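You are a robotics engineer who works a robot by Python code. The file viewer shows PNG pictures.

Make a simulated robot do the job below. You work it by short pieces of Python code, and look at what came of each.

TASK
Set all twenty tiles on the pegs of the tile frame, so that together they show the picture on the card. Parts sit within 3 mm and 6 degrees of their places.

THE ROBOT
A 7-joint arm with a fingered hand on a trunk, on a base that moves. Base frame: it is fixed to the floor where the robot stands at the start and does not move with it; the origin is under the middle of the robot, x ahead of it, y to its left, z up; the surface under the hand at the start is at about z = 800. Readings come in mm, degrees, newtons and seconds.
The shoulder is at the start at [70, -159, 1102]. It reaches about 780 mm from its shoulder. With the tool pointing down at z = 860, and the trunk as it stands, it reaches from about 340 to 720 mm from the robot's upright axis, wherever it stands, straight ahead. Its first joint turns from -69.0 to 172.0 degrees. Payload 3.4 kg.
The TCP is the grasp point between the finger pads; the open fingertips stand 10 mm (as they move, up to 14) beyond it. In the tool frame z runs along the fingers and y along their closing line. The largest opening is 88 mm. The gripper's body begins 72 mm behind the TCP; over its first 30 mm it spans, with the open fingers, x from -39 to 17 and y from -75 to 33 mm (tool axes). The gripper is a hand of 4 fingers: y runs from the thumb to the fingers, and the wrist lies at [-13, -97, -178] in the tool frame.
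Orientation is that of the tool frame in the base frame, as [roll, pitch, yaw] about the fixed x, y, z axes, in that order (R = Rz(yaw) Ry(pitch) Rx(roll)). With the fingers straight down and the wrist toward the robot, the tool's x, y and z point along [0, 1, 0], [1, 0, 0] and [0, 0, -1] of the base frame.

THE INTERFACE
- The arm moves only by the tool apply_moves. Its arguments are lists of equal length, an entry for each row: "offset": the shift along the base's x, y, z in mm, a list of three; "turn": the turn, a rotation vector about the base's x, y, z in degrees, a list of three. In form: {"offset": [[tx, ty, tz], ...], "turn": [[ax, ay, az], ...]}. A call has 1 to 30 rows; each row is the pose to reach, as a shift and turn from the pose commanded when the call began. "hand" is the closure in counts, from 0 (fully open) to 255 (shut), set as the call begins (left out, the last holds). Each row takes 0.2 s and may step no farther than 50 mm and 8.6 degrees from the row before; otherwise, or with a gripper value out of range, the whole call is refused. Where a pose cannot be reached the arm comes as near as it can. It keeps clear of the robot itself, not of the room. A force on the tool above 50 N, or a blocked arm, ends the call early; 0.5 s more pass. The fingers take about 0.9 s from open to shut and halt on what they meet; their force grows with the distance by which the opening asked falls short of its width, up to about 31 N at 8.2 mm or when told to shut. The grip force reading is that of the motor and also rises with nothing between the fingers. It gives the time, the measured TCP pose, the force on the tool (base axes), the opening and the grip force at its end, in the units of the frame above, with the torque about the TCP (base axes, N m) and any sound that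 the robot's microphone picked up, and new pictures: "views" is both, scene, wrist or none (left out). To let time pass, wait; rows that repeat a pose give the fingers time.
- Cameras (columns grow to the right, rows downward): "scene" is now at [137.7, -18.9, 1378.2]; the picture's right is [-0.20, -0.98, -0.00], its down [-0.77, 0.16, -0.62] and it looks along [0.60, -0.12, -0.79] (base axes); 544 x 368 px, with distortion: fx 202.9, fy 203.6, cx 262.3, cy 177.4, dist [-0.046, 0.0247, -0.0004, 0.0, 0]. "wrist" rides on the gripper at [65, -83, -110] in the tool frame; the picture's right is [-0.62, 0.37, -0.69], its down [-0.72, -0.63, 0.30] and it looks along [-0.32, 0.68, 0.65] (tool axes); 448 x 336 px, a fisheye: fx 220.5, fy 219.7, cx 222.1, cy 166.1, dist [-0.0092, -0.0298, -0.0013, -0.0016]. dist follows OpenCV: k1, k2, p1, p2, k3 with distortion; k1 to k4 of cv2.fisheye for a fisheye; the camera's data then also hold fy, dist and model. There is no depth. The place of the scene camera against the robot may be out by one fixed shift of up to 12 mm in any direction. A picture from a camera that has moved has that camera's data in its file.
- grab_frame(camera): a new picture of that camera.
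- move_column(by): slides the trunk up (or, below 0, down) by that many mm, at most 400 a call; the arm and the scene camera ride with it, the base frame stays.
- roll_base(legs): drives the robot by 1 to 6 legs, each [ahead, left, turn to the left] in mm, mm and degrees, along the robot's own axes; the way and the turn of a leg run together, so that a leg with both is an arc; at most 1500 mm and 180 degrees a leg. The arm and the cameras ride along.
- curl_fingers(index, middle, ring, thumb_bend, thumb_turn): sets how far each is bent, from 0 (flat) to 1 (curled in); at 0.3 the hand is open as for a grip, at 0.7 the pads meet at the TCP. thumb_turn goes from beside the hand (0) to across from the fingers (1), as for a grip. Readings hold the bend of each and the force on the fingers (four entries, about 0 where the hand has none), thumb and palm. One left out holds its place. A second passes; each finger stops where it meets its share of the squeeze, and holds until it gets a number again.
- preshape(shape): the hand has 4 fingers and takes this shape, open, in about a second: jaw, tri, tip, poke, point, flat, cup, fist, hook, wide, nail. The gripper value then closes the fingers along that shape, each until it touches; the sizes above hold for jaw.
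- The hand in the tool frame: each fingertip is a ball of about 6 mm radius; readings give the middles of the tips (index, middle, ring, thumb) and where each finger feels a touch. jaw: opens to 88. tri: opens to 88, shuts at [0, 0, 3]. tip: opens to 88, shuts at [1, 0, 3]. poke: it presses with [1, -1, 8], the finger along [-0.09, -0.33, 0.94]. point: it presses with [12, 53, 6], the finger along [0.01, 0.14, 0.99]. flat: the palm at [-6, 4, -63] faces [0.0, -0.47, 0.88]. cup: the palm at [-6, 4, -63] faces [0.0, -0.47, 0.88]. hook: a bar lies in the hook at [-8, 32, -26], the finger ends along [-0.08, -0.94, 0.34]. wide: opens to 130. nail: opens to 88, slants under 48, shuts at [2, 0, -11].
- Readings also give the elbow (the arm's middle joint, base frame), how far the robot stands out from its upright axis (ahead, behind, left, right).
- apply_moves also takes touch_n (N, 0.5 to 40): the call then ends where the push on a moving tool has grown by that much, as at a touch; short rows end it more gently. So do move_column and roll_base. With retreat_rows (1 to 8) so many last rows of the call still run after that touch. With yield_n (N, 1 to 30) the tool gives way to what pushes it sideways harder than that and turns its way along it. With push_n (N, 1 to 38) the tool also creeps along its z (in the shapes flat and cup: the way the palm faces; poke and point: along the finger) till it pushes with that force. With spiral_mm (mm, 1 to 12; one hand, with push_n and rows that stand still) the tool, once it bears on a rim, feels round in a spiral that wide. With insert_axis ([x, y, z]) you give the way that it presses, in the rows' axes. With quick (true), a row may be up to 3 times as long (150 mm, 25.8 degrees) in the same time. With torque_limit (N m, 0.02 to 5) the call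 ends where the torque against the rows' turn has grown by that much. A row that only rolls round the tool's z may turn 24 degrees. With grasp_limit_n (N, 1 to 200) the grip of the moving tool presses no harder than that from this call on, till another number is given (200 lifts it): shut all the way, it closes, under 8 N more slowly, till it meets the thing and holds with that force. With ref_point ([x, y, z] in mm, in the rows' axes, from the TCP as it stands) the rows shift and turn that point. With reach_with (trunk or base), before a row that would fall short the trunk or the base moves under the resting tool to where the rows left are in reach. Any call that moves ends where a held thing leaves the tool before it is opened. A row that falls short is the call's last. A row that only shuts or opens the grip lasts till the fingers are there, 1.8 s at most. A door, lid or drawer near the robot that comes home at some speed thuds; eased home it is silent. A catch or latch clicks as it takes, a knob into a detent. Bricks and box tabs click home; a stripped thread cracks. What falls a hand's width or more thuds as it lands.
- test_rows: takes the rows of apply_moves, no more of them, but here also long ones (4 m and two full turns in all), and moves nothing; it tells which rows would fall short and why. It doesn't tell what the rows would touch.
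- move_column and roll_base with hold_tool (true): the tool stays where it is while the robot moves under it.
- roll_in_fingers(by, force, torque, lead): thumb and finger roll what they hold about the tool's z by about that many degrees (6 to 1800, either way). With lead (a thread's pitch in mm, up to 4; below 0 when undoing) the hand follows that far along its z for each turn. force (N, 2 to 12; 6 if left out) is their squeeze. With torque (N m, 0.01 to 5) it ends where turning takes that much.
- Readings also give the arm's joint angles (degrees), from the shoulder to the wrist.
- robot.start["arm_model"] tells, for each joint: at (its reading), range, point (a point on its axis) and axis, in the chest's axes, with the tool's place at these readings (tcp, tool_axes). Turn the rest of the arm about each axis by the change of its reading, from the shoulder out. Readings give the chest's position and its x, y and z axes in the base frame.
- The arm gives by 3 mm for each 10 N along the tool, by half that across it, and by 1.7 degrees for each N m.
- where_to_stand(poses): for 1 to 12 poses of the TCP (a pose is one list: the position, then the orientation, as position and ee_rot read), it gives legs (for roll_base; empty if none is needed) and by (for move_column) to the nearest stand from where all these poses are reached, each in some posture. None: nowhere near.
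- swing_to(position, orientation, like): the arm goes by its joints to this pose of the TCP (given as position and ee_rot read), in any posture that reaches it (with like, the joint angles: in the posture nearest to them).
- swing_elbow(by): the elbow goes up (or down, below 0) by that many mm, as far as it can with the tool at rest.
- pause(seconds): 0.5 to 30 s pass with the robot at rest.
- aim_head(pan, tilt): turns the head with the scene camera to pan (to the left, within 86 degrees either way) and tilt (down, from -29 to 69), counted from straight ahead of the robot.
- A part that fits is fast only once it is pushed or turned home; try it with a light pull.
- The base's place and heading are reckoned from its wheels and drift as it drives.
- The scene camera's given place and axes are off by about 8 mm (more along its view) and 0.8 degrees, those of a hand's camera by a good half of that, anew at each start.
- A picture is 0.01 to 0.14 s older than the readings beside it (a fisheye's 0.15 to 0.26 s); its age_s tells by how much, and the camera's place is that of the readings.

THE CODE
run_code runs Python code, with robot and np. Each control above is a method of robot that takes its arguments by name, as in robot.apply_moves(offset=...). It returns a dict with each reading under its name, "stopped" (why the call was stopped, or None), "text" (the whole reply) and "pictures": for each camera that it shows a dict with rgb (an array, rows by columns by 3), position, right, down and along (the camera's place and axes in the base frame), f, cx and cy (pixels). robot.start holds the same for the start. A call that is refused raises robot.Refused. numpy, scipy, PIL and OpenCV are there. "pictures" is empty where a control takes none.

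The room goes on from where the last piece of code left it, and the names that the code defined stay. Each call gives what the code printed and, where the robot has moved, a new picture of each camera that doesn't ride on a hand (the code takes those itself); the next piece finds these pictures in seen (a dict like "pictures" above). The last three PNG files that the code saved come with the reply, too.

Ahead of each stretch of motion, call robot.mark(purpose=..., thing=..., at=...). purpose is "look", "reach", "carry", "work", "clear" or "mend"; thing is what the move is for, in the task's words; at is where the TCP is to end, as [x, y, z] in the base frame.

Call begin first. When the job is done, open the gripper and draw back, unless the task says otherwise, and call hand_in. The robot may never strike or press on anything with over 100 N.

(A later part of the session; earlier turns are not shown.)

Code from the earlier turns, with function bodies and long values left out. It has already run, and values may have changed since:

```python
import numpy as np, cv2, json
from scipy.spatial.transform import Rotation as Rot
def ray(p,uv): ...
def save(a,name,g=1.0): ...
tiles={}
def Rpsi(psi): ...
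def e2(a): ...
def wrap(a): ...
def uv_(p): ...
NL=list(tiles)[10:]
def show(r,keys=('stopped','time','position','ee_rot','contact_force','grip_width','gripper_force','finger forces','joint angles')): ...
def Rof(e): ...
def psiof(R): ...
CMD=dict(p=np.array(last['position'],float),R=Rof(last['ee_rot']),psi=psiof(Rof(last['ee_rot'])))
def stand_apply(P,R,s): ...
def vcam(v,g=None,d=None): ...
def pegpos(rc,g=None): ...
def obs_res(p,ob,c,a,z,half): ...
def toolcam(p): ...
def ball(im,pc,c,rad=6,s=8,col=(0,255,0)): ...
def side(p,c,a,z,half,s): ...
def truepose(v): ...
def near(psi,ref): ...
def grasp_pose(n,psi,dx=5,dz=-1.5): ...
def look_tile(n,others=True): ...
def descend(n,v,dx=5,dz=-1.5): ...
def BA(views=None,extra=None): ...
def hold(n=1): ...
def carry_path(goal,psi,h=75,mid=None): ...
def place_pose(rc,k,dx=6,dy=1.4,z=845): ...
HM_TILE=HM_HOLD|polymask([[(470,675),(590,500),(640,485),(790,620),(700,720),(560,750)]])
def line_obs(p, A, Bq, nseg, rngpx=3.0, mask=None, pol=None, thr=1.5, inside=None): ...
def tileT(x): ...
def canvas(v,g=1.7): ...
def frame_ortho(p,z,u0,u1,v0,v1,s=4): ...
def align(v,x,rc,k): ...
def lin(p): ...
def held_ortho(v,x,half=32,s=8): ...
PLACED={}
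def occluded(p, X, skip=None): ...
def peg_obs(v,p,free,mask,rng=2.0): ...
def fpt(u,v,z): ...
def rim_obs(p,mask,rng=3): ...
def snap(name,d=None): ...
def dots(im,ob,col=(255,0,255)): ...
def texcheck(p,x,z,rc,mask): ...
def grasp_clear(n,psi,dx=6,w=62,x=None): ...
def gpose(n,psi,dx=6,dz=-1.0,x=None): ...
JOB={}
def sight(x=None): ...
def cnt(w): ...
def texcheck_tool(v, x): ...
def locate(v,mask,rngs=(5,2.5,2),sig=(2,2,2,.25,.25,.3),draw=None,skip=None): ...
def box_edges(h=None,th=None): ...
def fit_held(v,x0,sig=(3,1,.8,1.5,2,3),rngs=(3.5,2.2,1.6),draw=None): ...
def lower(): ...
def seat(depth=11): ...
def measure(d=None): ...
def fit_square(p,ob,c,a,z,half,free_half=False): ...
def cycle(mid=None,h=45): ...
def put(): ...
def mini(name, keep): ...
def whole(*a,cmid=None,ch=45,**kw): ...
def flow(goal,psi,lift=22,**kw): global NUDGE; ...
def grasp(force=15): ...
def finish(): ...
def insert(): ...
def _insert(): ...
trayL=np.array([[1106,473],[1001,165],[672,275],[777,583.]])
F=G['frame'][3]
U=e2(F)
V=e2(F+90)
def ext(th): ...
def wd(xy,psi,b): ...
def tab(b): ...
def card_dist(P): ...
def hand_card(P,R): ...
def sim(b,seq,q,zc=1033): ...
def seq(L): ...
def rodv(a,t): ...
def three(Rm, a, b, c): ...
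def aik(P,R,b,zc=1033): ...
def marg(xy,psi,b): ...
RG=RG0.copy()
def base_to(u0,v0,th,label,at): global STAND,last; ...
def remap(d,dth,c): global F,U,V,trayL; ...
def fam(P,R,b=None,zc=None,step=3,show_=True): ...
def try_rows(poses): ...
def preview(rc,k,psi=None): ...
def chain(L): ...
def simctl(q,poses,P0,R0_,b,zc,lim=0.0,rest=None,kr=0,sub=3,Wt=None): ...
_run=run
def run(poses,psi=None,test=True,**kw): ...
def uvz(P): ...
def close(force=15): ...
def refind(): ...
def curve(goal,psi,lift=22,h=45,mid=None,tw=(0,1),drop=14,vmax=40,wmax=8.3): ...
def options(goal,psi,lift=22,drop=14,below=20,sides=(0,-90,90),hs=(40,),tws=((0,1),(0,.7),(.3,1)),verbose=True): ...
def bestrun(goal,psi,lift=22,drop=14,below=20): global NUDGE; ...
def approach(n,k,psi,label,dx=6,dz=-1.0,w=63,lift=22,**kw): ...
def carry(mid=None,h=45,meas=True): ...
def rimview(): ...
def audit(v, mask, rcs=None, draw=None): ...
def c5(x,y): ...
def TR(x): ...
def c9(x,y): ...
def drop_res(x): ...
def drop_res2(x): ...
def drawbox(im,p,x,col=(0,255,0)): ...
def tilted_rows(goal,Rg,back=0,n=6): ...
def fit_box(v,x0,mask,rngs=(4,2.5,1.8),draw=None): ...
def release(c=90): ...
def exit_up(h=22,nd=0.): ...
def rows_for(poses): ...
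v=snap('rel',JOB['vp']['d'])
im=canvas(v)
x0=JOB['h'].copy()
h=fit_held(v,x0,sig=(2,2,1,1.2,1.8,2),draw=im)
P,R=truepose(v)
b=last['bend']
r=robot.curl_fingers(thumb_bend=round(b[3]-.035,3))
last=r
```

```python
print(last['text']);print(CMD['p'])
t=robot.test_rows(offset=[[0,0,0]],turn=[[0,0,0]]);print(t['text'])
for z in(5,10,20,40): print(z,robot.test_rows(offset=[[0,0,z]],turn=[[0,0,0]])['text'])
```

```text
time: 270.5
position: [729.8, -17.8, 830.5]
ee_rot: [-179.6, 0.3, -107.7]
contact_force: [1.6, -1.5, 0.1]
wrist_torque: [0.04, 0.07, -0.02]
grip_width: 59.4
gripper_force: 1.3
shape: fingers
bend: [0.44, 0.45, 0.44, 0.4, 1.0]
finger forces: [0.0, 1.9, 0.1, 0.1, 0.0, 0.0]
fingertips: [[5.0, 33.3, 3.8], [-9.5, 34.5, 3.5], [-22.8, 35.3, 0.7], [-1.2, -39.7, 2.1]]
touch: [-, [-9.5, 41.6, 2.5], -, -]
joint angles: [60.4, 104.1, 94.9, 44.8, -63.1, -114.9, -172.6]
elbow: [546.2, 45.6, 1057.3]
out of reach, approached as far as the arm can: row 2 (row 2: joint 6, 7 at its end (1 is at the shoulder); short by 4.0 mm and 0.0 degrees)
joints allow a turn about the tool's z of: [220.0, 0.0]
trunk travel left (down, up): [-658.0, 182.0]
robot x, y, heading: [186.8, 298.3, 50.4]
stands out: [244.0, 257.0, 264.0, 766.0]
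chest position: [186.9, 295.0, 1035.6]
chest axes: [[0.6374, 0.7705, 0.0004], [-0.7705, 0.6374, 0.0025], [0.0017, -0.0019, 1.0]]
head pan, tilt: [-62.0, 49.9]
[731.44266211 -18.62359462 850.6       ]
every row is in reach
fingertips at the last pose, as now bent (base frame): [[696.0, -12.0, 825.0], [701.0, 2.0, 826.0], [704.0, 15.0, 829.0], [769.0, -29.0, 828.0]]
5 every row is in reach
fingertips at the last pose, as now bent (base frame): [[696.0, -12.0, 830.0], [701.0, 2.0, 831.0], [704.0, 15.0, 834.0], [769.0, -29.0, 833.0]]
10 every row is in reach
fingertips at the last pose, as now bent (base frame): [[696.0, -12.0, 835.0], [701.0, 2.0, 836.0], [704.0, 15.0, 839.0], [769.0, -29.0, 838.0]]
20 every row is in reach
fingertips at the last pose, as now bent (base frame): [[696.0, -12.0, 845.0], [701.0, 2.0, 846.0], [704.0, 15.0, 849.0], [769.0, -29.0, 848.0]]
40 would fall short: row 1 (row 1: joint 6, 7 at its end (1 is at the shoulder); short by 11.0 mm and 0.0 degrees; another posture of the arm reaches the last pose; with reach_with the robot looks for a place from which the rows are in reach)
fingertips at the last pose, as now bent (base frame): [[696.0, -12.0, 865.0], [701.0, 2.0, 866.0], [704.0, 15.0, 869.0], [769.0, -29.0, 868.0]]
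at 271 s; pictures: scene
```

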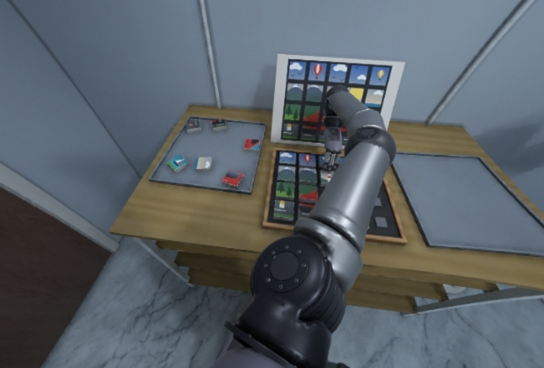

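```python
CMD['p']=np.array([729.6,-17.6,829.5])
_run_old=_run
def _run(poses,psi=None,test=True,**kw):
    r=_run_old(poses,psi,test,**kw)
    if 'out of reach' in r['text']:
        print('FELL SHORT',[l for l in r['text'].split('\n') if 'out of reach' in l]);R=Rof(r['ee_rot']);ps=near(psiof(R),CMD['psi']);CMD.update(p=np.array(r['position'],float),R=Rpsi(ps),psi=ps);r['stopped']=r['stopped'] or 'fell short'
    return r
print(try_rows([(CMD['p']+[0,0,z],CMD['R']) for z in(2,6,12,18)]).split('\n')[0])
for n in NL:
    if n not in PLACED.values(): t=tiles[n]['fine'];print(n,uv_(t).round(0),'rel',round(wrap(t[2]-F),1),'peg',uv_(pegpos(tiles[n]['rc'])).round(0))
print(np.array([uv_(p) for p in trayL]).round(0))
```

```text
every row is in reach
cone [837. 759.] rel 115.7 peg [489.  92.]
wheelL [860. 656.] rel 24.4 peg [489. 228.]
rear [752. 498.] rel -88.6 peg [557. 160.]
sea [634. 649.] rel -77.6 peg [625.  92.]
boat [625. 736.] rel -32.4 peg [557.  92.]
windshield [586. 533.] rel -15.1 peg [557. 228.]
[[900. 796.]
 [896. 470.]
 [549. 472.]
 [553. 798.]]
at 271 s; pictures: scene
```

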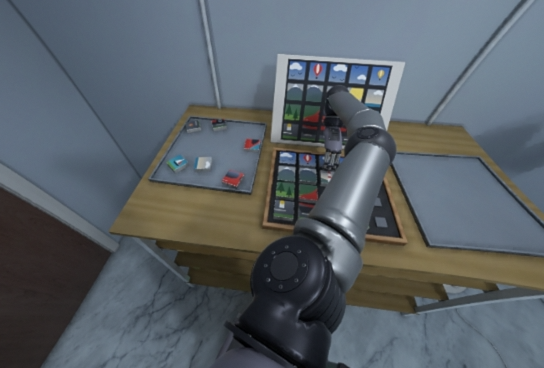

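```python
def pose_pick(n,k,z=821):
    t=tiles[n]['fine'];ps=t[2]+90*k;return np.r_[t[:2]+6*e2(ps+90)+e2(ps),z],Rpsi(ps)
def pose_place(n,k,z=826):
    ps=F+90*k;return np.r_[pegpos(tiles[n]['rc'])+6*e2(ps+90),z],Rpsi(ps)
def bb(u0,v0,th): return np.r_[U*u0+V*v0,F+th]
def mg(pr,b,zc):
    a=aik(*pr,b,zc);c=aik(pr[0]+[0,0,40],pr[1],b,zc);return min(a[0],c[0]),a[1]
plan=[('wheelL',0),('windshield',1),('rear',1),('sea',0),('boat',0),('cone',-1)]
for zc in(1036,):
  for u0 in(75,):
    for v0 in(450,480,510,540):
        for th in(20,30,40,50,60,70,80):
            b=bb(u0,v0,th);print(zc,u0,v0,th,' '.join('%s %3d/%3d|%3d/%3d'%(n[:3],*mg(pose_pick(n,k),b,zc),*mg(pose_place(n,k),b,zc)) for n,k in plan))
```

```text
1036 75 450 20 whe -99/648|-99/225 win  66/391| 36/418 rea  57/491| 30/454 sea -99/587| 39/412 boa  -1/574| 33/359 con -99/680| 24/320
1036 75 450 30 whe -99/620|-99/220 win  65/366| 33/412 rea  54/465| 31/451 sea  17/557| 44/410 boa  22/544| 43/361 con -99/651| 28/313
1036 75 450 40 whe -99/595|-99/224 win  23/345| 27/413 rea  49/443| 24/457 sea  25/528| 45/415 boa  32/514| 41/370 con -99/624| 37/314
1036 75 450 50 whe  58/574| 39/237 win  40/331| 24/422 rea  44/425| 18/468 sea  32/501| 41/428 boa  40/485| 36/386 con -99/599| 50/323
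1036 75 450 60 whe  66/559| 34/257 win  29/323| 18/437 rea  43/415| 21/486 sea  35/477| 35/446 boa  38/459| 30/407 con -99/580| 56/339
1036 75 450 70 whe  62/549| 25/282 win  35/323| 21/458 rea  43/411| 20/509 sea  34/457| 37/470 boa  31/436| 33/432 con  66/565| 56/361
1036 75 450 80 whe  64/546| 28/309 win  32/331| 20/483 rea  53/414| 15/535 sea  37/443| 36/496 boa  31/418| 33/461 con  62/557| 58/386
1036 75 480 20 whe -99/635| 18/241 win  65/384| 34/433 rea  58/482| 29/472 sea  11/566| 41/430 boa  14/550| 38/380 con -99/663| 26/334
1036 75 480 30 whe -99/608| 26/239 win  61/360| 32/429 rea  55/457| 31/471 sea  21/536| 48/430 boa  27/520| 44/383 con -99/634| 32/329
1036 75 480 40 whe -99/584| 37/246 win  51/341| 27/432 rea  50/436| 22/477 sea  29/507| 44/437 boa  36/491| 40/394 con -99/608| 41/333
1036 75 480 50 whe  68/564| 37/261 win  35/329| 22/442 rea  33/420| 21/491 sea  34/481| 40/451 boa  41/462| 36/411 con -99/585| 55/344
1036 75 480 60 whe  65/550| 32/282 win  31/323| 19/458 rea  39/411| 20/509 sea  34/458| 33/470 boa  34/436| 31/433 con  67/566| 56/361
1036 75 480 70 whe  60/542| 23/307 win  33/326| 21/480 rea  45/410| 17/533 sea  33/439| 38/494 boa  29/414| 34/459 con  64/552| 57/384
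1036 75 480 80 whe  62/541| 27/336 win  32/337| 18/506 rea  56/416| 10/560 sea  36/427| 35/521 boa  29/397| 32/487 con  60/546| 58/410
1036 75 510 20 whe -99/623| 22/258 win  64/378| 32/449 rea  57/474| 25/491 sea  16/546| 44/449 boa  21/527| 42/401 con -99/648| 29/350
1036 75 510 30 whe -99/597| 30/259 win  51/356| 32/447 rea  54/450| 30/491 sea  26/516| 46/451 boa  31/497| 42/406 con -99/619| 36/347
1036 75 510 40 whe  53/574| 38/269 win  46/339| 24/451 rea  48/431| 22/499 sea  32/488| 44/459 boa  39/468| 39/418 con -99/593| 47/353
1036 75 510 50 whe  66/555| 35/285 win  30/329| 20/463 rea  47/417| 22/513 sea  34/462| 38/474 boa  38/440| 34/436 con  59/571| 55/365
1036 75 510 60 whe  63/543| 30/308 win  34/327| 20/480 rea  39/410| 19/533 sea  32/440| 36/494 boa  31/415| 33/459 con  65/553| 55/384
1036 75 510 70 whe  58/536| 26/334 win  33/332| 20/503 rea  48/411| 13/557 sea  33/423| 39/519 boa  27/394| 34/485 con  61/541| 57/408
1036 75 510 80 whe  60/536| 30/363 win  29/345| 16/529 rea  57/419|-99/584 sea  36/412| 32/546 boa  29/378| 29/514 con  59/536| 57/435
1036 75 540 20 whe -99/613| 26/278 win  63/375| 29/467 rea  56/468| 26/511 sea  21/527| 48/470 boa  27/505| 46/424 con -99/633| 33/367
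1036 75 540 30 whe -99/588| 35/282 win  24/355| 31/466 rea  51/446| 29/513 sea  28/498| 46/473 boa  35/475| 41/430 con -99/605| 41/367
1036 75 540 40 whe  63/565| 37/293 win  41/340| 22/472 rea  47/428| 25/522 sea  35/470| 42/482 boa  41/446| 37/443 con -99/580| 53/374
1036 75 540 50 whe  66/548| 32/311 win  31/333| 20/485 rea  45/416| 21/537 sea  31/445| 37/498 boa  35/419| 32/462 con  67/558| 55/388
1036 75 540 60 whe  63/537| 26/334 win  34/333| 21/503 rea  41/412| 14/557 sea  30/424| 39/519 boa  27/394| 36/486 con  63/542| 57/408
1036 75 540 70 whe  59/532| 29/361 win  30/341| 18/526 rea  51/415|-99/582 sea  31/408| 37/544 boa  25/375| 34/512 con  61/531| 57/433
1036 75 540 80 whe  59/534| 29/390 win  26/356| 12/553 rea  54/424|-99/610 sea  36/400| 17/572 boa  27/361| 26/541 con  60/528| 51/460
at 271 s; pictures: none, as the robot has not moved
```

```python
b=bb(78,495,60)
for n,k in plan:
    for nm,pr in(('pick',pose_pick(n,k)),('place',pose_place(n,k))):
        print(n,nm,end=' ');fam(*pr,b,1036,step=4)
```

```text
[[51, 11, -109]] [[-31, 87, 148], [149, -87, -32]]
  elbow [435. 662. 932.] [[67, 7, -99]] [[-43, 78, 136], [137, -78, -44]]
  elbow [441. 681. 999.] [[82, 6, -88]] [[-53, 67, 126], [127, -67, -54]]
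  elbow [ 447.  676. 1069.] [[98, 8, -78]] [[-62, 54, 116], [118, -54, -64]]
  elbow [ 454.  647. 1132.] [[113, 13, -68]] [[-69, 41, 108], [111, -41, -72]]
  elbow [ 460.  598. 1182.] [[128, 19, -60]] [[-75, 26, 100], [105, -26, -80]]
  elbow [ 465.  535. 1212.] [[-38, 152, 127], [142, 28, -53]] [[-78, 11, 89], [102, -11, -91]]
rear place D 520 q4 62
  elbow [ 324.  205. 1079.] [[75, 142, 72]] [[147, 90, 60], [-33, -90, -120]]
  elbow [ 311.  198. 1039.] [[88, 144, 82]] [[130, 97, 67], [-50, -97, -113]]
  elbow [310. 201. 997.] [[101, 145, 91]] [[114, 106, 73], [-66, -106, -107]]
  elbow [321. 213. 957.] [[114, 144, 101], [-66, 36, -79]] [[97, 115, 76], [-83, -115, -104]]
  elbow [ 504.  345. 1045.] [[108, 81, -97]] [[-93, 118, 8], [87, -118, -172]]
  elbow [ 493.  333. 1084.] [[-20, 103, 50], [160, 77, -130]] [[-109, 108, 10], [70, -108, -170]]
  elbow [ 472.  315. 1116.] [[5, 111, 42]] [[-126, 99, 15], [54, -99, -165]]
  elbow [ 443.  291. 1137.] [[23, 119, 44]] [[-142, 92, 22], [38, -92, -158]]
  elbow [ 410.  265. 1143.] [[37, 126, 49]] [[-160, 87, 31], [20, -87, -149]]
  elbow [ 376.  240. 1135.] [[50, 132, 56]] [[2, -85, -139]]
  elbow [ 346.  219. 1113.] [[63, 138, 64]] [[164, 86, 51], [-16, -86, -129]]
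sea pick D 447 q4 89
  elbow [ 436.  615. 1199.] [[133, 16, -17]] [[144, 64, -43], [-36, -64, 137]]
  elbow [ 472.  564. 1189.] [[136, 30, -4]] [[126, 73, -33], [-54, -73, 147]]
  elbow [ 503.  518. 1160.] [[135, 45, 11]] [[110, 86, -26], [-70, -86, 154]]
  elbow [ 525.  483. 1113.] [[-53, 122, -149], [127, 58, 31]] [[95, 99, -23], [-85, -99, 157]]
  elbow [ 534.  461. 1055.] [[103, 68, 66]] [[81, 113, -24], [-99, -113, 156]]
  elbow [350. 685. 877.] [[51, -9, -135]] [[-84, 110, -112], [96, -110, 68]]
  elbow [328. 721. 924.] [[63, -17, -118]] [[-99, 96, -111], [81, -96, 69]]
  elbow [318. 742. 982.] [[77, -22, -99]] [[-113, 83, -108], [67, -83, 72]]
  elbow [ 322.  747. 1045.] [[93, -22, -80]] [[-130, 71, -100], [50, -71, 80]]
  elbow [ 337.  734. 1104.] [[107, -17, -61]] [[-149, 62, -89], [31, -62, 91]]
  elbow [ 364.  705. 1153.] [[119, -8, -44]] [[9, -57, 106]]
  elbow [ 398.  663. 1186.] [[127, 3, -30]] [[166, 58, -57], [-14, -58, 123]]
sea place D 481 q4 78
  elbow [ 295.  209. 1122.] [[65, 149, 68]] [[148, 31, 138], [-32, -31, -42]]
  elbow [ 271.  196. 1075.] [] [[120, 40, 153], [-60, -40, -27]]
  elbow [ 261.  193. 1021.] [] [[100, 52, 159], [-80, -52, -21]]
  elbow [266. 201. 968.] [] [[84, 64, 159], [-96, -64, -21]]
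  elbow [287. 220. 920.] [[-59, 28, -76]] [[69, 76, 157], [-111, -76, -23]]
  elbow [319. 246. 885.] [[135, 148, 113], [-45, 32, -67]] [[55, 87, 151], [-125, -87, -29]]
  elbow [447. 337. 884.] [[-1, 53, -50]] [[3, 104, 119]]
  elbow [483. 360. 919.] [[17, 61, -50]] [[-16, 103, 107], [164, -103, -73]]
  elbow [507. 373. 966.] [[41, 69, -56]] [[-34, 97, 95], [146, -97, -85]]
  elbow [ 517.  376. 1020.] [[78, 74, -76]] [[-50, 89, 86], [130, -89, -94]]
  elbow [ 512.  368. 1074.] [[-54, 106, 73], [126, 74, -107]] [[-66, 79, 80], [114, -79, -100]]
  elbow [ 492.  349. 1121.] [[-19, 112, 55], [161, 68, -125]] [[-80, 67, 76], [100, -67, -104]]
  elbow [ 459.  323. 1156.] [[4, 120, 49]] [[-96, 55, 75], [84, -55, -105]]
  elbow [ 418.  292. 1175.] [[22, 128, 50]] [[-114, 43, 80], [66, -43, -100]]
  elbow [ 374.  261. 1175.] [[37, 136, 55]] [[-140, 33, 92], [40, -33, -88]]
  elbow [ 331.  232. 1157.] [[51, 143, 61]] [[5, -28, -66]]
boat pick D 424 q4 96
  elbow [ 394.  644. 1211.] [[134, 6, -13]] [[129, 43, -61], [-51, -43, 119]]
  elbow [ 442.  597. 1205.] [[136, 21, 0]] [[109, 55, -51], [-71, -55, 129]]
  elbow [ 485.  554. 1176.] [[134, 36, 14]] [[94, 70, -48], [-86, -70, 132]]
  elbow [ 516.  518. 1128.] [[-54, 130, -147], [126, 50, 33]] [[81, 84, -49], [-99, -84, 131]]
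  elbow [ 533.  494. 1067.] [[106, 61, 63]] [[67, 98, -53], [-113, -98, 127]]
  elbow [ 533.  486. 1000.] [[74, 62, 104]] [[51, 111, -61], [-129, -111, 119]]
  elbow [272. 724. 908.] [[57, -28, -127]] [[-84, 81, -144], [96, -81, 36]]
  elbow [255. 747. 969.] [] [[-97, 66, -143], [83, -66, 37]]
  elbow [ 255.  755. 1036.] [] [[-113, 52, -139], [67, -52, 41]]
  elbow [ 272.  747. 1101.] [] [[-135, 40, -128], [45, -40, 52]]
  elbow [ 304.  724. 1156.] [[121, -21, -41]] [[-166, 33, -106], [14, -33, 74]]
  elbow [ 346.  688. 1194.] [[130, -8, -26]] [[158, 34, -80], [-22, -34, 100]]
boat place D 445 q4 90
  elbow [ 246.  216. 1148.] [] [[157, 28, 128], [-23, -28, -52]]
  elbow [ 213.  202. 1096.] [] [[125, 37, 148], [-55, -37, -32]]
  elbow [ 197.  199. 1035.] [] [[104, 49, 156], [-76, -49, -23]]
  elbow [200. 205. 972.] [] [[89, 63, 158], [-91, -63, -22]]
  elbow [222. 222. 915.] [[-61, 15, -75]] [[75, 77, 156], [-105, -77, -24]]
  elbow [260. 246. 871.] [[-47, 20, -65]] [[61, 89, 151], [-119, -89, -29]]
  elbow [466. 356. 894.] [[10, 56, -43]] [[-12, 113, 102], [168, -113, -78]]
  elbow [499. 369. 946.] [[31, 66, -48]] [[-31, 108, 89], [149, -108, -91]]
  elbow [ 515.  373. 1007.] [[67, 74, -68]] [[-48, 99, 78], [132, -99, -102]]
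  elbow [ 512.  366. 1070.] [[-57, 105, 72], [123, 75, -108]] [[-63, 88, 70], [117, -88, -110]]
  elbow [ 489.  349. 1126.] [[-18, 113, 49], [162, 67, -131]] [[-77, 75, 65], [103, -75, -115]]
  elbow [ 451.  325. 1170.] [[4, 123, 43]] [[-91, 61, 63], [89, -61, -117]]
  elbow [ 402.  296. 1196.] [[20, 133, 44]] [[-107, 47, 66], [73, -47, -114]]
  elbow [ 346.  265. 1201.] [[34, 143, 49]] [[-128, 35, 76], [52, -35, -104]]
  elbow [ 292.  238. 1184.] [] [[-162, 27, 98], [18, -27, -82]]
cone pick D 557 q4 40
  elbow [ 511.  577. 1088.] [[111, 38, 0]] [[162, 30, -173], [-18, -30, 7]]
  elbow [ 520.  556. 1078.] [[109, 44, 20]] [[134, 34, -162], [-46, -34, 18]]
  elbow [ 527.  539. 1062.] [[104, 50, 42]] [[110, 39, -156], [-70, -39, 24]]
  elbow [ 530.  528. 1040.] [[94, 54, 69]] [[90, 46, -154], [-90, -46, 26]]
  elbow [ 530.  524. 1015.] [[82, 55, 97]] [[72, 53, -156], [-108, -53, 24]]
  elbow [526. 528. 991.] [[71, 53, 125]] [[55, 59, -159], [-125, -59, 21]]
  elbow [519. 539. 970.] [[64, 48, 150]] [[39, 63, -165], [-141, -63, 15]]
  elbow [510. 557. 955.] [] [[23, 67, -171], [-157, -67, 9]]
  elbow [489. 600. 949.] [] [[-10, 68, 175]]
  elbow [480. 622. 958.] [[67, 22, -136]] [[-26, 66, 168], [154, -66, -12]]
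  elbow [473. 639. 975.] [[73, 17, -119]] [[-42, 63, 162], [138, -63, -18]]
  elbow [470. 650. 996.] [[80, 15, -103]] [[-58, 58, 157], [122, -58, -23]]
  elbow [ 470.  653. 1021.] [[87, 14, -86]] [[-75, 51, 154], [105, -51, -26]]
  elbow [ 474.  649. 1045.] [[94, 16, -69]] [[-94, 45, 153], [86, -45, -27]]
  elbow [ 481.  638. 1066.] [[101, 19, -52]] [[-114, 38, 155], [66, -38, -25]]
  elbow [ 490.  620. 1081.] [[106, 24, -35]] [[-139, 33, 162], [41, -33, -18]]
  elbow [ 500.  599. 1089.] [[109, 31, -18]] [[-167, 30, 174], [13, -30, -6]]
cone place D 371 q4 111
  elbow [ 328.  284. 1230.] [[30, 151, 65]] [[83, 36, -60], [-97, -36, 120]]
  elbow [ 273.  243. 1197.] [] [[75, 52, -65], [-105, -52, 115]]
  elbow [ 229.  214. 1141.] [] [[66, 67, -71], [-114, -67, 109]]
  elbow [ 202.  200. 1072.] [] [[56, 81, -79], [-124, -81, 101]]
  elbow [194. 202. 996.] [] [[45, 93, -89], [-135, -93, 91]]
  elbow [207. 221. 923.] [[-64, 12, -85]] [[31, 103, -102], [-149, -103, 78]]
  elbow [500. 462. 901.] [[43, 46, -68]] [[-60, 76, 172], [120, -76, -8]]
  elbow [527. 476. 970.] [[67, 51, -75]] [[-69, 62, 165], [111, -62, -15]]
  elbow [ 535.  474. 1046.] [[95, 54, -86]] [[-77, 46, 159], [103, -46, -21]]
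  elbow [ 522.  455. 1119.] [[-57, 126, 82], [123, 54, -98]] [[-86, 30, 155], [94, -30, -25]]
  elbow [ 490.  422. 1180.] [[-30, 130, 72], [150, 50, -108]] [[-100, 14, 158], [80, -14, -22]]
  elbow [ 443.  379. 1222.] [[-8, 137, 66], [172, 43, -114]] [[143, 5, -97], [-37, -5, 83]]
  elbow [ 387.  331. 1239.] [[12, 144, 64]] [[94, 20, -59], [-86, -20, 121]]
at 271 s; pictures: none, as the robot has not moved
```

```python
def asif(rows,b):
    c=np.array(last['robot x, y, heading']);Z=Rot.from_euler('z',c[2]-b[2],degrees=True).as_matrix()
    return [(Z@(P-np.r_[b[:2],0])+np.r_[c[:2],0],Z@R) for P,R in rows]
def chain_rows(L,a,p0,m0=3):
    rows=[];marks=[]
    for n,k,pk,pl in L:
        t=tiles[n]['fine'];ps=near(t[2]+90*k,F+pk)
        for g,psi,z in((t[:2]+6*e2(ps+90),ps,821),(pegpos(tiles[n]['rc'])+6*e2(F+pl+90),F+pl,824)):
            g=np.r_[g,z];m=m0 if abs(psi-p0)<130 else m0+1
            for f in np.linspace(0,1,m+1)[1:-1]: rows.append((np.r_[(a+(g-a)*f)[:2],885],Rpsi(p0+(psi-p0)*f)))
            rows.append((g,Rpsi(psi)));marks.append(len(rows));a=g;p0=psi
    return rows,marks
SEQ=[('wheelL',0,24,0),('windshield',1,75,90),('rear',1,1,90),('sea',0,-78,0),('boat',0,-32,0),('cone',-1,26,-90)]
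pre=[(CMD['p']+[0,0,18],CMD['R'])]+[(np.r_[U*u+V*v_,z],Rpsi(F+ps)) for u,v_,z,ps in((690,260,880,140),(700,330,890,90),(740,420,890,45))]
c=np.array(last['robot x, y, heading'])
for u0,v0,th in[(75,540,50),(75,560,45),(75,520,50),(72,580,40),(75,520,55),(72,600,35)]:
    b=bb(u0,v0,th);Zi=Rot.from_euler('z',b[2]-c[2],degrees=True).as_matrix();a=Zi@(pre[-1][0]-np.r_[c[:2],0])+np.r_[b[:2],0];p0=F+45+b[2]-c[2]
    rows,marks=chain_rows(SEQ,a,p0,8);o=simctl(last['joint angles'],pre+asif(rows,b),CMD['p'],CMD['R'],c,1036,lim=.02,sub=3)[len(pre):]
    print((u0,v0,th),'min elbow z',o[:,9].min().round(0))
    for (n,*_),i,j in zip(SEQ,marks[::2],marks[1::2]): print('   ',n,o[i-1,[0,1,2,3,4,5,6,9]].round(0),o[j-1,[0,1,2,3,4,5,6,9]].round(0))
s=seen['scene']
for uv in[(0,163),(117,250),(80,300),(43,367),(143,178)]:
    rr=ray(s,np.array([uv],float))[0];P=s['position']+rr*(0-s['position'][2])/rr[2];print(uv,uv_(P).round(0))
```

```text
(75, 540, 50) min elbow z 981.0
    wheelL [ -66.  147.  147.   50.   39.  -29.  -35. 1107.] [  42.  147.   68.  130.    4.   -8.  -75. 1193.]
    windshield [  13.  133.  122.  121.    6.  -23.  -94. 1209.] [  44.  131.   76.   76.   -7.  -76. -129. 1148.]
    rear [ -31.  146.  140.   99.   35.    0.  -38. 1216.] [  55.  124.   66.   53.   -9.  -90. -134. 1104.]
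    sea [  75.   61.  104.   90.   65.  115.  -30. 1001.] [ 104.  141.   90.   69.   91.   61. -172.  987.]
    boat [  79.   56.   98.   98.   52.  109.  -61. 1005.] [ 105.  147.   92.   85.   90.   64. -172.  981.]
    cone [  85.   47.   92.   39.   76.   51. -158. 1019.] [  99.  147.   86.  109.   45.   92.  -90. 1002.]
(75, 560, 45) min elbow z 952.0
    wheelL [ -66.  147.  147.   53.   40.  -29.  -38. 1108.] [  42.  147.   72.  126.   -2.   -8.  -68. 1193.]
    windshield [  20.  127.  124.  119.  -19.  -25.  -74. 1181.] [  54.  127.   82.   73.  -20.  -79. -121. 1120.]
    rear [-3.400e+01  1.470e+02  1.440e+02  9.700e+01  1.100e+01 -1.000e+00
 -1.400e+01  1.211e+03] [  63.  119.   73.   48.  -22.  -93. -129. 1081.]
    sea [ -35.  147.  147.  113.  -50.  -80.  158. 1208.] [  80.  133.   80.   68.  -58.  -44.  -32. 1060.]
    boat [  62.   48.  121.   98. -143. -115.  109.  952.] [  93.  147.   85.   82.  -75.  -52.  -28. 1024.]
    cone [  77.   40.  115.   37. -119.  -56.   17.  998.] [  78.  147.   82.  104. -122.  -77.   99. 1078.]
(75, 520, 50) min elbow z 959.0
    wheelL [ -66.  147.  147.   48.   38.  -30.  -32. 1107.] [  41.  147.   69.  134.   -5.   -5.  -65. 1195.]
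    windshield [  16.  130.  125.  121.   -9.  -21.  -79. 1197.] [  52.  134.   79.   82.  -16.  -74. -121. 1139.]
    rear [ -34.  147.  142.   99.   23.    0.  -22. 1211.] [  61.  128.   72.   61.  -19.  -87. -127. 1104.]
    sea [ -37.  147.  147.  108.  -48.  -77.  156. 1202.] [  79.  141.   80.   77.  -63.  -41.  -25. 1069.]
    boat [  64.   48.  119.   94. -141. -115.  111.  959.] [  95.  147.   86.   93.  -83.  -53.  -20. 1016.]
    cone [  81.   41.  106.   32. -113.  -54.   18. 1008.] [  86.  147.   83.  112. -127.  -85.  100. 1050.]
(72, 580, 40) min elbow z 977.0
    wheelL [ -65.  147.  147.   56.   40.  -28.  -39. 1111.] [  41.  147.   77.  122.   -3.   -8.  -66. 1199.]
    windshield [  18.  122.  130.  117.  -27.  -29.  -68. 1165.] [  52.  121.   87.   69.  -22.  -82. -120. 1110.]
    rear [ -37.  147.  147.   95.   -0.   -2.   -5. 1204.] [  60.  111.   78.   41.  -22.  -97. -129. 1068.]
    sea [ -35.  147.  147.  115.  -48.  -86.  161. 1209.] [  78.  126.   81.   64.  -55.  -44.  -35. 1061.]
    boat [ -35.  147.  147.  121.  -32. -115.  157. 1208.] [  83.  140.   82.   78.  -63.  -45.  -32. 1057.]
    cone [  74.   31.  133.   31. -133.  -59.    9.  988.] [  59.  140.   84.  101. -112.  -64.  105. 1134.]
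(75, 520, 55) min elbow z 948.0
    wheelL [ -64.  146.  147.   49.   32.  -28.  -31. 1112.] [  39.  147.   63.  132.   18.   -9.  -89. 1199.]
    windshield [  -3.  143.  120.  122.   49.  -30. -129. 1245.] [  33.  132.   69.   79.    8.  -75. -139. 1171.]
    rear [-2.800e+01  1.440e+02  1.350e+02  1.000e+02  5.400e+01  1.000e+00
 -5.700e+01  1.218e+03] [  48.  126.   58.   56.    3.  -88. -140. 1123.]
    sea [ 63.  63. 121.  90.  59. 115. -32. 981.] [ 102.  147.   90.   72.   92.   59. -172.  991.]
    boat [  81.   60.   95.   98.   54.  108.  -60. 1013.] [ 113.  147.  100.   90.   81.   73. -172.  955.]
    cone [  89.   52.   82.   40.   82.   49. -156. 1028.] [112. 147.  91. 115.  35. 103. -98. 954.]
(72, 600, 35) min elbow z 818.0
    wheelL [ -62.  147.  147.   63.   38.  -24.  -40. 1124.] [  38.  147.   82.  119.   -2.   -9.  -66. 1206.]
    windshield [  11.  119.  139.  115.  -28.  -30.  -68. 1159.] [  44.  115.   95.   65.  -21.  -83. -122. 1106.]
    rear [ -39.  147.  147.   94.   -2.   -3.   -4. 1198.] [  48.  102.   87.   32.  -20. -100. -132. 1056.]
    sea [ -35.  147.  147.  117.  -44.  -94.  165. 1209.] [  75.  118.   83.   59.  -51.  -45.  -38. 1061.]
    boat [ -26.  145.  147.  131.  -15. -115.  164. 1224.] [ -66.   47.  -92.   72.   88.   66. -172.  966.]
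    cone [ -66.  147. -135.   44.  115.   37. -162. 1118.] [ -42.   39.  -98.   99.   17.  104. -117.  885.]
(0, 163) [1137. 2924.]
(117, 250) [ 535. 1415.]
(80, 300) [ 243. 1455.]
(43, 367) [ -13. 1421.]
(143, 178) [1140. 1555.]
at 271 s; pictures: none, as the robot has not moved
```

```python
import re
def short(t):
    l=t.split('\n')[0];return 'OK' if 'every row' in l else re.sub(r'\(1 is at the shoulder\)|would fall short: ','',l)[:70]
pre=[(CMD['p']+[0,0,18],CMD['R'])]+[(np.r_[U*u+V*v_,z],Rpsi(F+ps)) for u,v_,z,ps in((690,260,880,120),(740,420,890,45))]
for u0,v0,th in[(75,545,50),(75,560,45),(75,545,40),(75,545,32)]:
    b=bb(u0,v0,th);Zi=Rot.from_euler('z',b[2]-c[2],degrees=True).as_matrix();a=Zi@(pre[-1][0]-np.r_[c[:2],0])+np.r_[b[:2],0];p0=F+45+b[2]-c[2]
    print((u0,v0,th))
    for L in([SEQ[0]],[SEQ[1]],[SEQ[2]],[SEQ[3]],[SEQ[4]],[SEQ[5]],SEQ[1:4],SEQ[2:5]):
        rows,marks=chain_rows(L,a,p0,3)
        try: t=short(try_rows(pre+asif(rows,b)))
        except Exception as e: t=str(e)[:60]
        print('   ',[l[0][:4] for l in L],[m+3 for m in marks],t)
```

```text
(75, 545, 50)
    ['whee'] [6, 9] row 6, 7, 9 (row 6: joint 2, 3 at its end ; short by 102.0 mm and 0.0 
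    ['wind'] [6, 9] OK
    ['rear'] [6, 9] OK
    ['sea'] [6, 9] row 5, 6, 7 (row 5: joint 2, 3 at its end ; short by 53.0 mm and 20.0 
    ['boat'] [6, 9] row 5, 6, 7, 8, 9 (row 5: joint 2, 3 at its end ; short by 77.0 mm and
    ['cone'] [6, 9] row 5, 6, 7, 9 (row 5: joint 2, 3 at its end ; short by 62.0 mm and 0.
    ['wind', 'rear', 'sea'] [6, 9, 12, 15, 19, 22] row 17, 18, 19, 20, 21, 22 (row 17: joint 1, 2 at its end ; short by 9
    ['rear', 'sea', 'boat'] [6, 9, 13, 16, 19, 22] row 11, 12, 13, 14, 15, 16, 17, 18, 19, 20, 21, 22 (row 11: joint 1, 2
(75, 560, 45)
    ['whee'] [6, 9] row 5, 6, 7, 9 (row 5: joint 2, 3 at its end ; short by 23.0 mm and 0.
    ['wind'] [6, 9] OK
    ['rear'] [6, 9] OK
    ['sea'] [6, 9] row 5, 6, 7 (row 5: joint 2, 3 at its end ; short by 68.0 mm and 21.0 
    ['boat'] [6, 9] row 5, 6, 7, 9 (row 5: joint 2, 3 at its end ; short by 94.0 mm and 13
    ['cone'] [6, 9] row 5, 6, 7, 8 (row 5: joint 2, 3 at its end ; short by 91.0 mm and 1.
    ['wind', 'rear', 'sea'] [6, 9, 12, 15, 19, 22] row 12 (row 12: joint 2 at its end ; short by 4.0 mm and 1.0 degrees; 
    ['rear', 'sea', 'boat'] [6, 9, 13, 16, 19, 22] row 22 (row 22: joint 2 at its end ; short by 202.0 mm and 10.0 degree
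(75, 545, 40)
    ['whee'] [6, 9] row 5, 6, 7, 8, 9 (row 5: joint 2, 3 at its end ; short by 76.0 mm and
    ['wind'] [6, 9] OK
    ['rear'] [6, 9] row 6, 7 (row 6: joint 2, 3 at its end ; short by 67.0 mm and 3.0 degr
    ['sea'] [6, 9] row 5, 6, 7, 8 (row 5: joint 2, 3 at its end ; short by 100.0 mm and 2
    ['boat'] [6, 9] row 5, 6, 7, 8 (row 5: joint 2, 3 at its end ; short by 128.0 mm and 1
    ['cone'] [6, 9] row 5, 6, 7, 8 (row 5: joint 2, 3 at its end ; short by 139.0 mm and 3
    ['wind', 'rear', 'sea'] [6, 9, 12, 15, 19, 22] row 12, 13 (row 12: joint 2, 3 at its end ; short by 50.0 mm and 11.0 
    ['rear', 'sea', 'boat'] [6, 9, 13, 16, 19, 22] row 6, 7 (row 6: joint 2, 3 at its end ; short by 67.0 mm and 3.0 degr
(75, 545, 32)
    ['whee'] [6, 9] row 5, 6, 7, 8, 9 (row 5: joint 2, 3 at its end ; short by 138.0 mm an
    ['wind'] [6, 9] OK
    ['rear'] [6, 9] row 5, 6, 7 (row 5: joint 2, 3 at its end ; short by 27.0 mm and 1.0 d
    ['sea'] [6, 9] row 5, 6, 7, 8 (row 5: joint 2, 3 at its end ; short by 139.0 mm and 2
    ['boat'] [6, 9] row 5, 6, 7, 8 (row 5: joint 2, 3 at its end ; short by 169.0 mm and 1
    ['cone'] [6, 9] row 5, 6, 7, 8 (row 5: joint 2, 3 at its end ; short by 197.0 mm and 6
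    ['wind', 'rear', 'sea'] [6, 9, 12, 15, 19, 22] OK
    ['rear', 'sea', 'boat'] [6, 9, 13, 16, 19, 22] row 5, 6, 7 (row 5: joint 2, 3 at its end ; short by 27.0 mm and 1.0 d
at 271 s; pictures: scene
```

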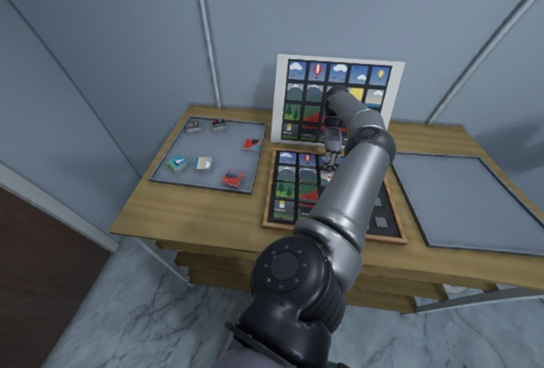

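```python
def simleg(st,goal,psi,b,zc,lift=22,below=20,sides=(0,-70,70),hs=(30,),tws=((0,1),(0,.6),(.4,1)),drop=14):
    sv=dict(CMD);q,a,p0=st;CMD.update(p=a,psi=p0,R=Rpsi(p0));best=None
    try:
        d=goal[:2]-a[:2];n=np.array([-d[1],d[0]])/np.linalg.norm(d)
        for sd in sides:
            for h in hs:
                for tw in tws:
                    ps=curve(goal,psi,lift,h,None if sd==0 else a[:2]+d/2+n*sd*2,tw,drop);full=ps+([(goal-[0,0,below],Rpsi(psi))] if below else [])
                    o=simctl(q,full,a,Rpsi(p0),b,zc,lim=.02,sub=1);m=np.minimum(o[:,:7]-RG[:,0],RG[:,1]-o[:,:7]);m[:,3]+=8
                    cd=min(hand_card(P,R) for P,R in full);sc=min(m.min(),20)+min(m[-1].min(),30)/3+min(o[:,9].min()-935,60)/6-len(ps)*.7-abs(sd)/45-100*(cd<12)-100*(o[:,9].min()<935)
                    if best is None or sc>best[0]: best=(sc,o[-1],m.min(),o[:,9].min(),cd,(sd,h,tw),full[-1][0])
    finally: CMD.update(sv)
    return (best[1][:7],best[6],psi),best
def ride(st,b1,b2):
    Z=Rot.from_euler('z',b2[2]-b1[2],degrees=True).as_matrix();return (st[0],Z@(st[1]-np.r_[b1[:2],0])+np.r_[b2[:2],0],st[2]+b2[2]-b1[2])
def pk(n,k,rel): t=tiles[n]['fine'];ps=near(t[2]+90*k,F+rel);return np.r_[t[:2]+6*e2(ps+90),854],ps
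def pl(n,rel): return np.r_[pegpos(tiles[n]['rc'])+6*e2(F+rel+90),845],F+rel
def rep(nm,bs): print('  %-16s'%nm,'margin %3d elbow %4d card %3d'%bs[2:5],bs[1][[0,1,2,3,4,5,6,9]].round(0).astype(int),bs[5])
def simall(B,C,zc=1036):
    print(B,C);B=bb(*B);C=bb(*C);st=(np.array(last['joint angles']),CMD['p'],CMD['psi'])
    g,ps=pk('wheelL',0,24);t=ride((0,g+[0,0,30],ps),B,c);st,bs=simleg(st,t[1],t[2],c,zc,lift=16,below=0,drop=0,sides=(0,70,130));rep('pre',bs);st=ride(st,c,B)
    def vert(st,z,b):
        o=simctl(st[0],[(np.r_[st[1][:2],zz],Rpsi(st[2])) for zz in np.linspace(st[1][2],z,4)[1:]],st[1],Rpsi(st[2]),b,zc,lim=.02,sub=1);return (o[-1,:7],np.r_[st[1][:2],z],st[2])
    st=vert(vert(st,821,B),880,B);st=ride(st,B,C);st,bs=simleg(st,*pl('wheelL',0),C,zc,lift=0);rep('place wheelL',bs)
    for n,k,a_,b_ in SEQ[1:5]:
        st,bs=simleg(st,*pk(n,k,a_),C,zc,below=33);rep('pick '+n,bs);st,bs=simleg(st,*pl(n,b_),C,zc);rep('place '+n,bs)
    g,ps=pk('cone',-1,26);t=ride((0,g+[0,0,30],ps),B,C);st,bs=simleg(st,t[1],t[2],C,zc,below=0,drop=0);rep('pre cone',bs);st=ride(st,C,B)
    st=vert(vert(st,821,B),880,B);st=ride(st,B,C);st,bs=simleg(st,*pl('cone',-90),C,zc,lift=0);rep('place cone',bs)
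import time;t0=time.time()
simall((78,495,68),(78,495,30));print(time.time()-t0)
simall((76,545,52),(76,545,30))
simall((78,495,68),(78,495,22))
```

```text
(78, 495, 68) (78, 495, 30)
  pre              margin   0 elbow 1016 card  36 [  52   80  146   54 -114  -64   14 1016] (70, 30, (0, 1))
  place wheelL     margin   0 elbow 1034 card  -8 [  61  145   91  141 -116  -30   46 1140] (0, 30, (0.4, 1))
  pick windshield  margin   0 elbow 1012 card 199 [  60   81  115  115  -87  -52  -15 1013] (0, 30, (0, 0.6))
  place windshield margin  29 elbow 1014 card 199 [  68  114   96   93  -43  -74  -93 1074] (0, 30, (0, 1))
  pick rear        margin  29 elbow  996 card  38 [  72   62  107   89 -129  -70   59  997] (0, 30, (0.4, 1))
  place rear       margin  25 elbow  999 card  33 [  79  113   89   78  -46  -85 -100 1052] (0, 30, (0, 1))
  pick sea         margin   0 elbow  991 card 167 [  95   17   72   60  -97 -110  146 1052] (0, 30, (0, 0.6))
  place sea        margin   3 elbow  947 card 100 [ 125  126   73   92 -108  -66   -3  948] (0, 30, (0, 1))
  pick boat        margin  19 elbow  949 card 101 [  99   12   67   68 -106  -91  119 1070] (0, 30, (0.4, 1))
  place boat       margin   7 elbow  914 card 146 [ 127  140   79  105 -110  -73   -6  914] (0, 30, (0, 0.6))
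  pre cone         margin   7 elbow  917 card -32 [ 112   68   59   49  -92  -53   26 1070] (0, 30, (0, 1))
  place cone       margin   0 elbow  977 card -32 [ 109  131   76  120 -137 -107  102  977] (-70, 30, (0, 0.6))
9.366461753845215
(76, 545, 52) (76, 545, 30)
  pre              margin   0 elbow 1014 card  36 [  75   64  124   50 -115  -65   11 1015] (0, 30, (0, 1))
  place wheelL     margin   0 elbow 1018 card -32 [  74  147   85  132 -102  -36   22 1093] (0, 30, (0, 1))
  pick windshield  margin   0 elbow 1033 card 199 [  68   90  105  115  -78  -49  -26 1033] (0, 30, (0, 1))
  place windshield margin  28 elbow 1034 card 199 [  76  113   90   82  -45  -82  -98 1057] (0, 30, (0, 1))
  pick rear        margin  24 elbow  991 card  38 [  64   68  117   90 -128  -68   53  992] (0, 30, (0, 1))
  place rear       margin  19 elbow  994 card  33 [  73  109   90   64  -42  -91 -111 1056] (0, 30, (0, 1))
  pick sea         margin   0 elbow  989 card 156 [  93   29   77   73 -103 -112  148 1045] (0, 30, (0.4, 1))
  place sea        margin   0 elbow  968 card 100 [120 122  76  80 -99 -62 -13 969] (0, 30, (0, 1))
  pick boat        margin  15 elbow  970 card 101 [  97   24   72   81 -113  -95  120 1062] (0, 30, (0.4, 1))
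  place boat       margin  11 elbow  941 card 146 [ 120  136   82   93 -102  -68  -14  942] (0, 30, (0, 0.6))
  pre cone         margin  11 elbow  944 card -32 [ 101   52   71   45  -92  -53   23 1065] (0, 30, (0, 1))
  place cone       margin   6 elbow  955 card -32 [ 116  134   76  111 -142 -104   90  955] (0, 30, (0.4, 1))
(78, 495, 68) (78, 495, 22)
  pre              margin   0 elbow 1016 card  36 [  52   80  146   54 -114  -64   14 1016] (70, 30, (0, 1))
  place wheelL     margin   6 elbow 1035 card  43 [  55  134  100  141 -120  -33   54 1141] (0, 30, (0.4, 1))
  pick windshield  margin   8 elbow  973 card 199 [ 56  66 123 111 -93 -60 -15 974] (0, 30, (0, 0.6))
  place windshield margin  19 elbow  976 card 195 [  54  104  111   92  -44  -72  -90 1069] (0, 30, (0.4, 1))
  pick rear        margin  19 elbow  985 card  38 [  73   49  108   82 -132  -72   56  985] (0, 30, (0.4, 1))
  place rear       margin  27 elbow  988 card  33 [  68  103   99   79  -46  -83  -98 1054] (0, 30, (0, 1))
  pick sea         margin   0 elbow  986 card 100 [  88    3   85   46 -112 -114  138 1023] (-70, 30, (0, 1))
  place sea        margin   0 elbow 1004 card 100 [ 108  112   73   92  -99  -53    4 1005] (0, 30, (0, 1))
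  pick boat        margin  16 elbow 1005 card 101 [  92    0   77   56 -115  -94  112 1042] (0, 30, (0.4, 1))
  place boat       margin  19 elbow  969 card 146 [ 114  127   75  106 -104  -61    2  969] (0, 30, (0, 0.6))
  pre cone         margin  19 elbow  970 card -22 [ 104   69   72   49  -98  -56   25 1058] (0, 30, (0, 1))
  place cone       margin   1 elbow  983 card  -7 [ 112  119   70  119 -135 -108  107  984] (0, 30, (0.4, 1))
at 271 s; pictures: none, as the robot has not moved
```

```python
def vert(st,z,b,zc):
    o=simctl(st[0],[(np.r_[st[1][:2],zz],Rpsi(st[2])) for zz in np.linspace(st[1][2],z,4)[1:]],st[1],Rpsi(st[2]),b,zc,lim=.02,sub=1);return (o[-1,:7],np.r_[st[1][:2],z],st[2])
def simall(B,C,zc=1100,seq=None):
    print(B,C,zc);B=bb(*B);C=bb(*C);st=(np.array(last['joint angles']),CMD['p']+[0,0,zc-1036],CMD['psi'])
    g,ps=pk('wheelL',0,24);t=ride((0,g+[0,0,20],ps),B,c);st,bs=simleg(st,t[1],t[2],c,zc,lift=0,below=0,drop=0,sides=(0,70,130),hs=(0,),tws=((0,1),(0,.6),(.3,1)));rep('pre',bs);st=ride(st,c,B)
    st=vert(st,821,B,zc);print('     at pick',st[0].round(0))
    def viaturn(st,n,rel):
        g,ps=pl(n,rel);t=ride((0,g+[0,0,25],ps),C,B);st,bs=simleg(st,t[1],t[2],B,zc,below=0,drop=0);rep('draw in '+n,bs);st=vert(ride(st,B,C),825,C,zc);print('     at place',st[0].round(0));return st
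    st=viaturn(st,'wheelL',0)
    for n,k,a_,b_ in (seq or SEQ[1:5]):
        st,bs=simleg(st,*pk(n,k,a_),C,zc,below=33);rep('pick '+n,bs);st,bs=simleg(st,*pl(n,b_),C,zc);rep('place '+n,bs)
    g,ps=pk('cone',-1,26);t=ride((0,np.r_[U*620+V*690,880],ps),B,C);st,bs=simleg(st,t[1],t[2],C,zc,below=0,drop=0);rep('pre cone',bs);st=ride(st,C,B)
    st,bs=simleg(st,g,ps,B,zc,lift=0,below=33);rep('pick cone',bs);st=viaturn(st,'cone',-90)
simall((78,500,66),(78,500,28),1100)
simall((78,530,58),(78,530,28),1100)
simall((78,500,66),(78,500,22),1100)
simall((78,500,66),(78,500,28),1075)
```

```text
(78, 500, 66) (78, 500, 28) 1100
  pre              margin   0 elbow 1076 card  47 [  62   80  115   53 -103  -50   18 1077] (70, 0, (0, 1))
     at pick [ 57.  77. 113.  49. -99. -42.  17.]
  draw in wheelL   margin   6 elbow 1063 card 153 [  59  141   89  139 -124  -29   52 1202] (0, 30, (0.4, 1))
     at place [  67.  135.   76.  136. -138.  -30.   59.]
  pick windshield  margin   8 elbow 1064 card 190 [  63   77  102  111  -90  -42  -18 1064] (0, 30, (0.4, 1))
  place windshield margin  36 elbow 1066 card 199 [  67  108   87   89  -41  -66 -100 1122] (0, 30, (0, 1))
  pick rear        margin  27 elbow 1026 card  38 [  62   57  112   84 -136  -64   60 1027] (0, 30, (0, 1))
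  place rear       margin  28 elbow 1029 card  33 [  66  106   85   74  -36  -75 -111 1119] (0, 30, (0, 1))
  pick sea         margin   0 elbow 1051 card 189 [  80   14   87   54   64  111  -36 1051] (70, 30, (0, 1))
  place sea        margin   0 elbow 1055 card 100 [  92  116   71   88   90   36 -172 1088] (0, 30, (0, 1))
  pick boat        margin   0 elbow 1055 card 101 [  81   10   84   63   52   95  -65 1055] (0, 30, (0, 0.6))
  place boat       margin   0 elbow 1059 card 149 [  87  129   73  102   88   34 -172 1101] (0, 30, (0, 1))
  pre cone         margin   0 elbow 1104 card 125 [  77  104   93  123   52   64 -108 1111] (0, 30, (0, 0.6))
  pick cone        margin  18 elbow 1058 card 251 [  73   64   96   42   76   43 -153 1059] (0, 30, (0, 1))
  draw in cone     margin  18 elbow 1062 card  80 [  79  125   85  119   55   90  -64 1123] (0, 30, (0, 1))
     at place [ 78. 122.  77. 116.  51.  84. -59.]
(78, 530, 58) (78, 530, 28) 1100
  pre              margin   0 elbow 1079 card  40 [  76   73   99   53 -101  -49   17 1080] (0, 0, (0, 1))
     at pick [ 70.  70.  98.  48. -97. -41.  16.]
  draw in wheelL   margin   3 elbow 1065 card 136 [  73  143   83  134 -112  -34   32 1157] (0, 30, (0.4, 1))
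     at place [  78.  140.   72.  132. -125.  -32.   38.]
  pick windshield  margin   5 elbow 1074 card 199 [  63   82  100  112  -85  -41  -24 1075] (0, 30, (0, 1))
  place windshield margin  36 elbow 1076 card 199 [  69  107   84   83  -40  -70 -104 1118] (0, 30, (0, 1))
  pick rear        margin  30 elbow 1033 card  38 [  61   62  111   86 -134  -62   58 1034] (0, 30, (0, 1))
  place rear       margin  30 elbow 1036 card  33 [  67  104   83   66  -35  -79 -116 1114] (0, 30, (0, 1))
  pick sea         margin   0 elbow 1115 card 143 [ 170  -23  147    2  164  115 -172 1352] (0, 30, (0, 1))
  place sea        margin   0 elbow 1352 card 100 [ 170  -23  147    2  164  115 -172 1352] (0, 30, (0, 1))
  pick boat        margin   0 elbow 1352 card 101 [ 170  -23  147    2  164  115 -172 1352] (0, 30, (0, 1))
  place boat       margin   0 elbow 1352 card 149 [ 170  -23  147    2  164  115 -172 1352] (0, 30, (0, 1))
  pre cone         margin   0 elbow 1352 card 118 [ 170  -23  147    2  164  115 -172 1352] (0, 30, (0, 1))
  pick cone        margin   0 elbow 1352 card 251 [ 170  -23  147    2  164  115 -172 1352] (0, 30, (0, 1))
  draw in cone     margin   0 elbow 1352 card  60 [ 170  -23  147    2  164  115 -172 1352] (0, 30, (0, 1))
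     at place [ 170.  -23.  147.    2.  164.  115. -172.]
(78, 500, 66) (78, 500, 22) 1100
  pre              margin   0 elbow 1076 card  47 [  62   80  115   53 -103  -50   18 1077] (70, 0, (0, 1))
     at pick [ 57.  77. 113.  49. -99. -42.  17.]
  draw in wheelL   margin  12 elbow 1063 card 153 [  58  132   94  139 -126  -33   55 1190] (0, 30, (0.4, 1))
     at place [  63.  126.   82.  136. -140.  -33.   63.]
  pick windshield  margin  13 elbow 1019 card 199 [  49   65  120  108  -97  -52  -18 1019] (0, 30, (0, 1))
  place windshield margin  21 elbow 1022 card 199 [  44  100  109   88  -40  -64  -99 1124] (0, 30, (0, 1))
  pick rear        margin  21 elbow 1022 card  38 [  66   47  108   79 -137  -65   58 1022] (0, 30, (0.4, 1))
  place rear       margin  27 elbow 1025 card  33 [  59   99   95   74  -40  -75 -108 1111] (0, 30, (0, 1))
  pick sea         margin   0 elbow 1009 card 100 [  75    2  100   43 -132 -113  136 1032] (-70, 30, (0, 1))
  place sea        margin   0 elbow 1035 card 100 [  78  107   80   88  -88  -32    4 1107] (0, 30, (0, 1))
  pick boat        margin  14 elbow 1041 card 101 [  78    0   89   54 -134  -95  110 1042] (0, 30, (0.4, 1))
  place boat       margin  16 elbow 1045 card 146 [  82  121   76  102  -94  -32    6 1109] (0, 30, (0, 0.6))
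  pre cone         margin  23 elbow 1110 card 147 [  77  104   93  123 -128  -64   72 1110] (0, 30, (0, 0.6))
  pick cone        margin  33 elbow 1059 card 251 [  73   64   96   43 -104  -43   27 1059] (0, 30, (0, 1))
  draw in cone     margin  21 elbow 1062 card 101 [  80  116   86  118 -125  -93  117 1116] (0, 30, (0, 1))
     at place [  78.  113.   79.  116. -128.  -87.  123.]
(78, 500, 66) (78, 500, 28) 1075
  pre              margin   0 elbow 1056 card  42 [  63   81  119   54 -105  -54   17 1056] (70, 0, (0, 1))
     at pick [  57.   79.  116.   51. -102.  -46.   18.]
  draw in wheelL   margin   3 elbow 1045 card 153 [  61  144   93  140 -113  -32   44 1177] (0, 30, (0, 1))
     at place [  67.  138.   81.  138. -129.  -32.   51.]
  pick windshield  margin   5 elbow 1027 card 199 [  48   76  123  113  -92  -50  -17 1027] (0, 30, (0, 1))
  place windshield margin  21 elbow 1029 card 199 [  53  110   99   91  -37  -66 -101 1120] (0, 30, (0, 1))
  pick rear        margin  22 elbow 1010 card  38 [  64   58  112   86 -134  -67   59 1011] (0, 30, (0.4, 1))
  place rear       margin  30 elbow 1013 card  33 [  68  108   88   76  -40  -78 -108 1097] (0, 30, (0, 1))
  pick sea         margin   0 elbow 1047 card 189 [  85   15   83   56   70  111  -35 1048] (70, 30, (0, 1))
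  place sea        margin   0 elbow 1045 card 100 [  99  119   73   90   86   44 -172 1050] (0, 30, (0, 1))
  pick boat        margin   0 elbow 1046 card 101 [  85   11   83   65   55   97  -65 1047] (0, 30, (0, 0.6))
  place boat       margin   0 elbow 1050 card 149 [  92  132   76  103   86   42 -172 1063] (0, 30, (0, 1))
  pre cone         margin   0 elbow 1067 card 125 [  80  104   95  124   55   68 -112 1086] (0, 30, (0, 0.6))
  pick cone        margin  18 elbow 1043 card 251 [  75   66   97   45   74   47 -153 1043] (0, 30, (0, 1))
  draw in cone     margin  18 elbow 1045 card  80 [  82  126   88  119   56   95  -68 1093] (0, 30, (0, 1))
     at place [ 81. 124.  80. 118.  52.  89. -63.]
at 271 s; pictures: none, as the robot has not moved
```

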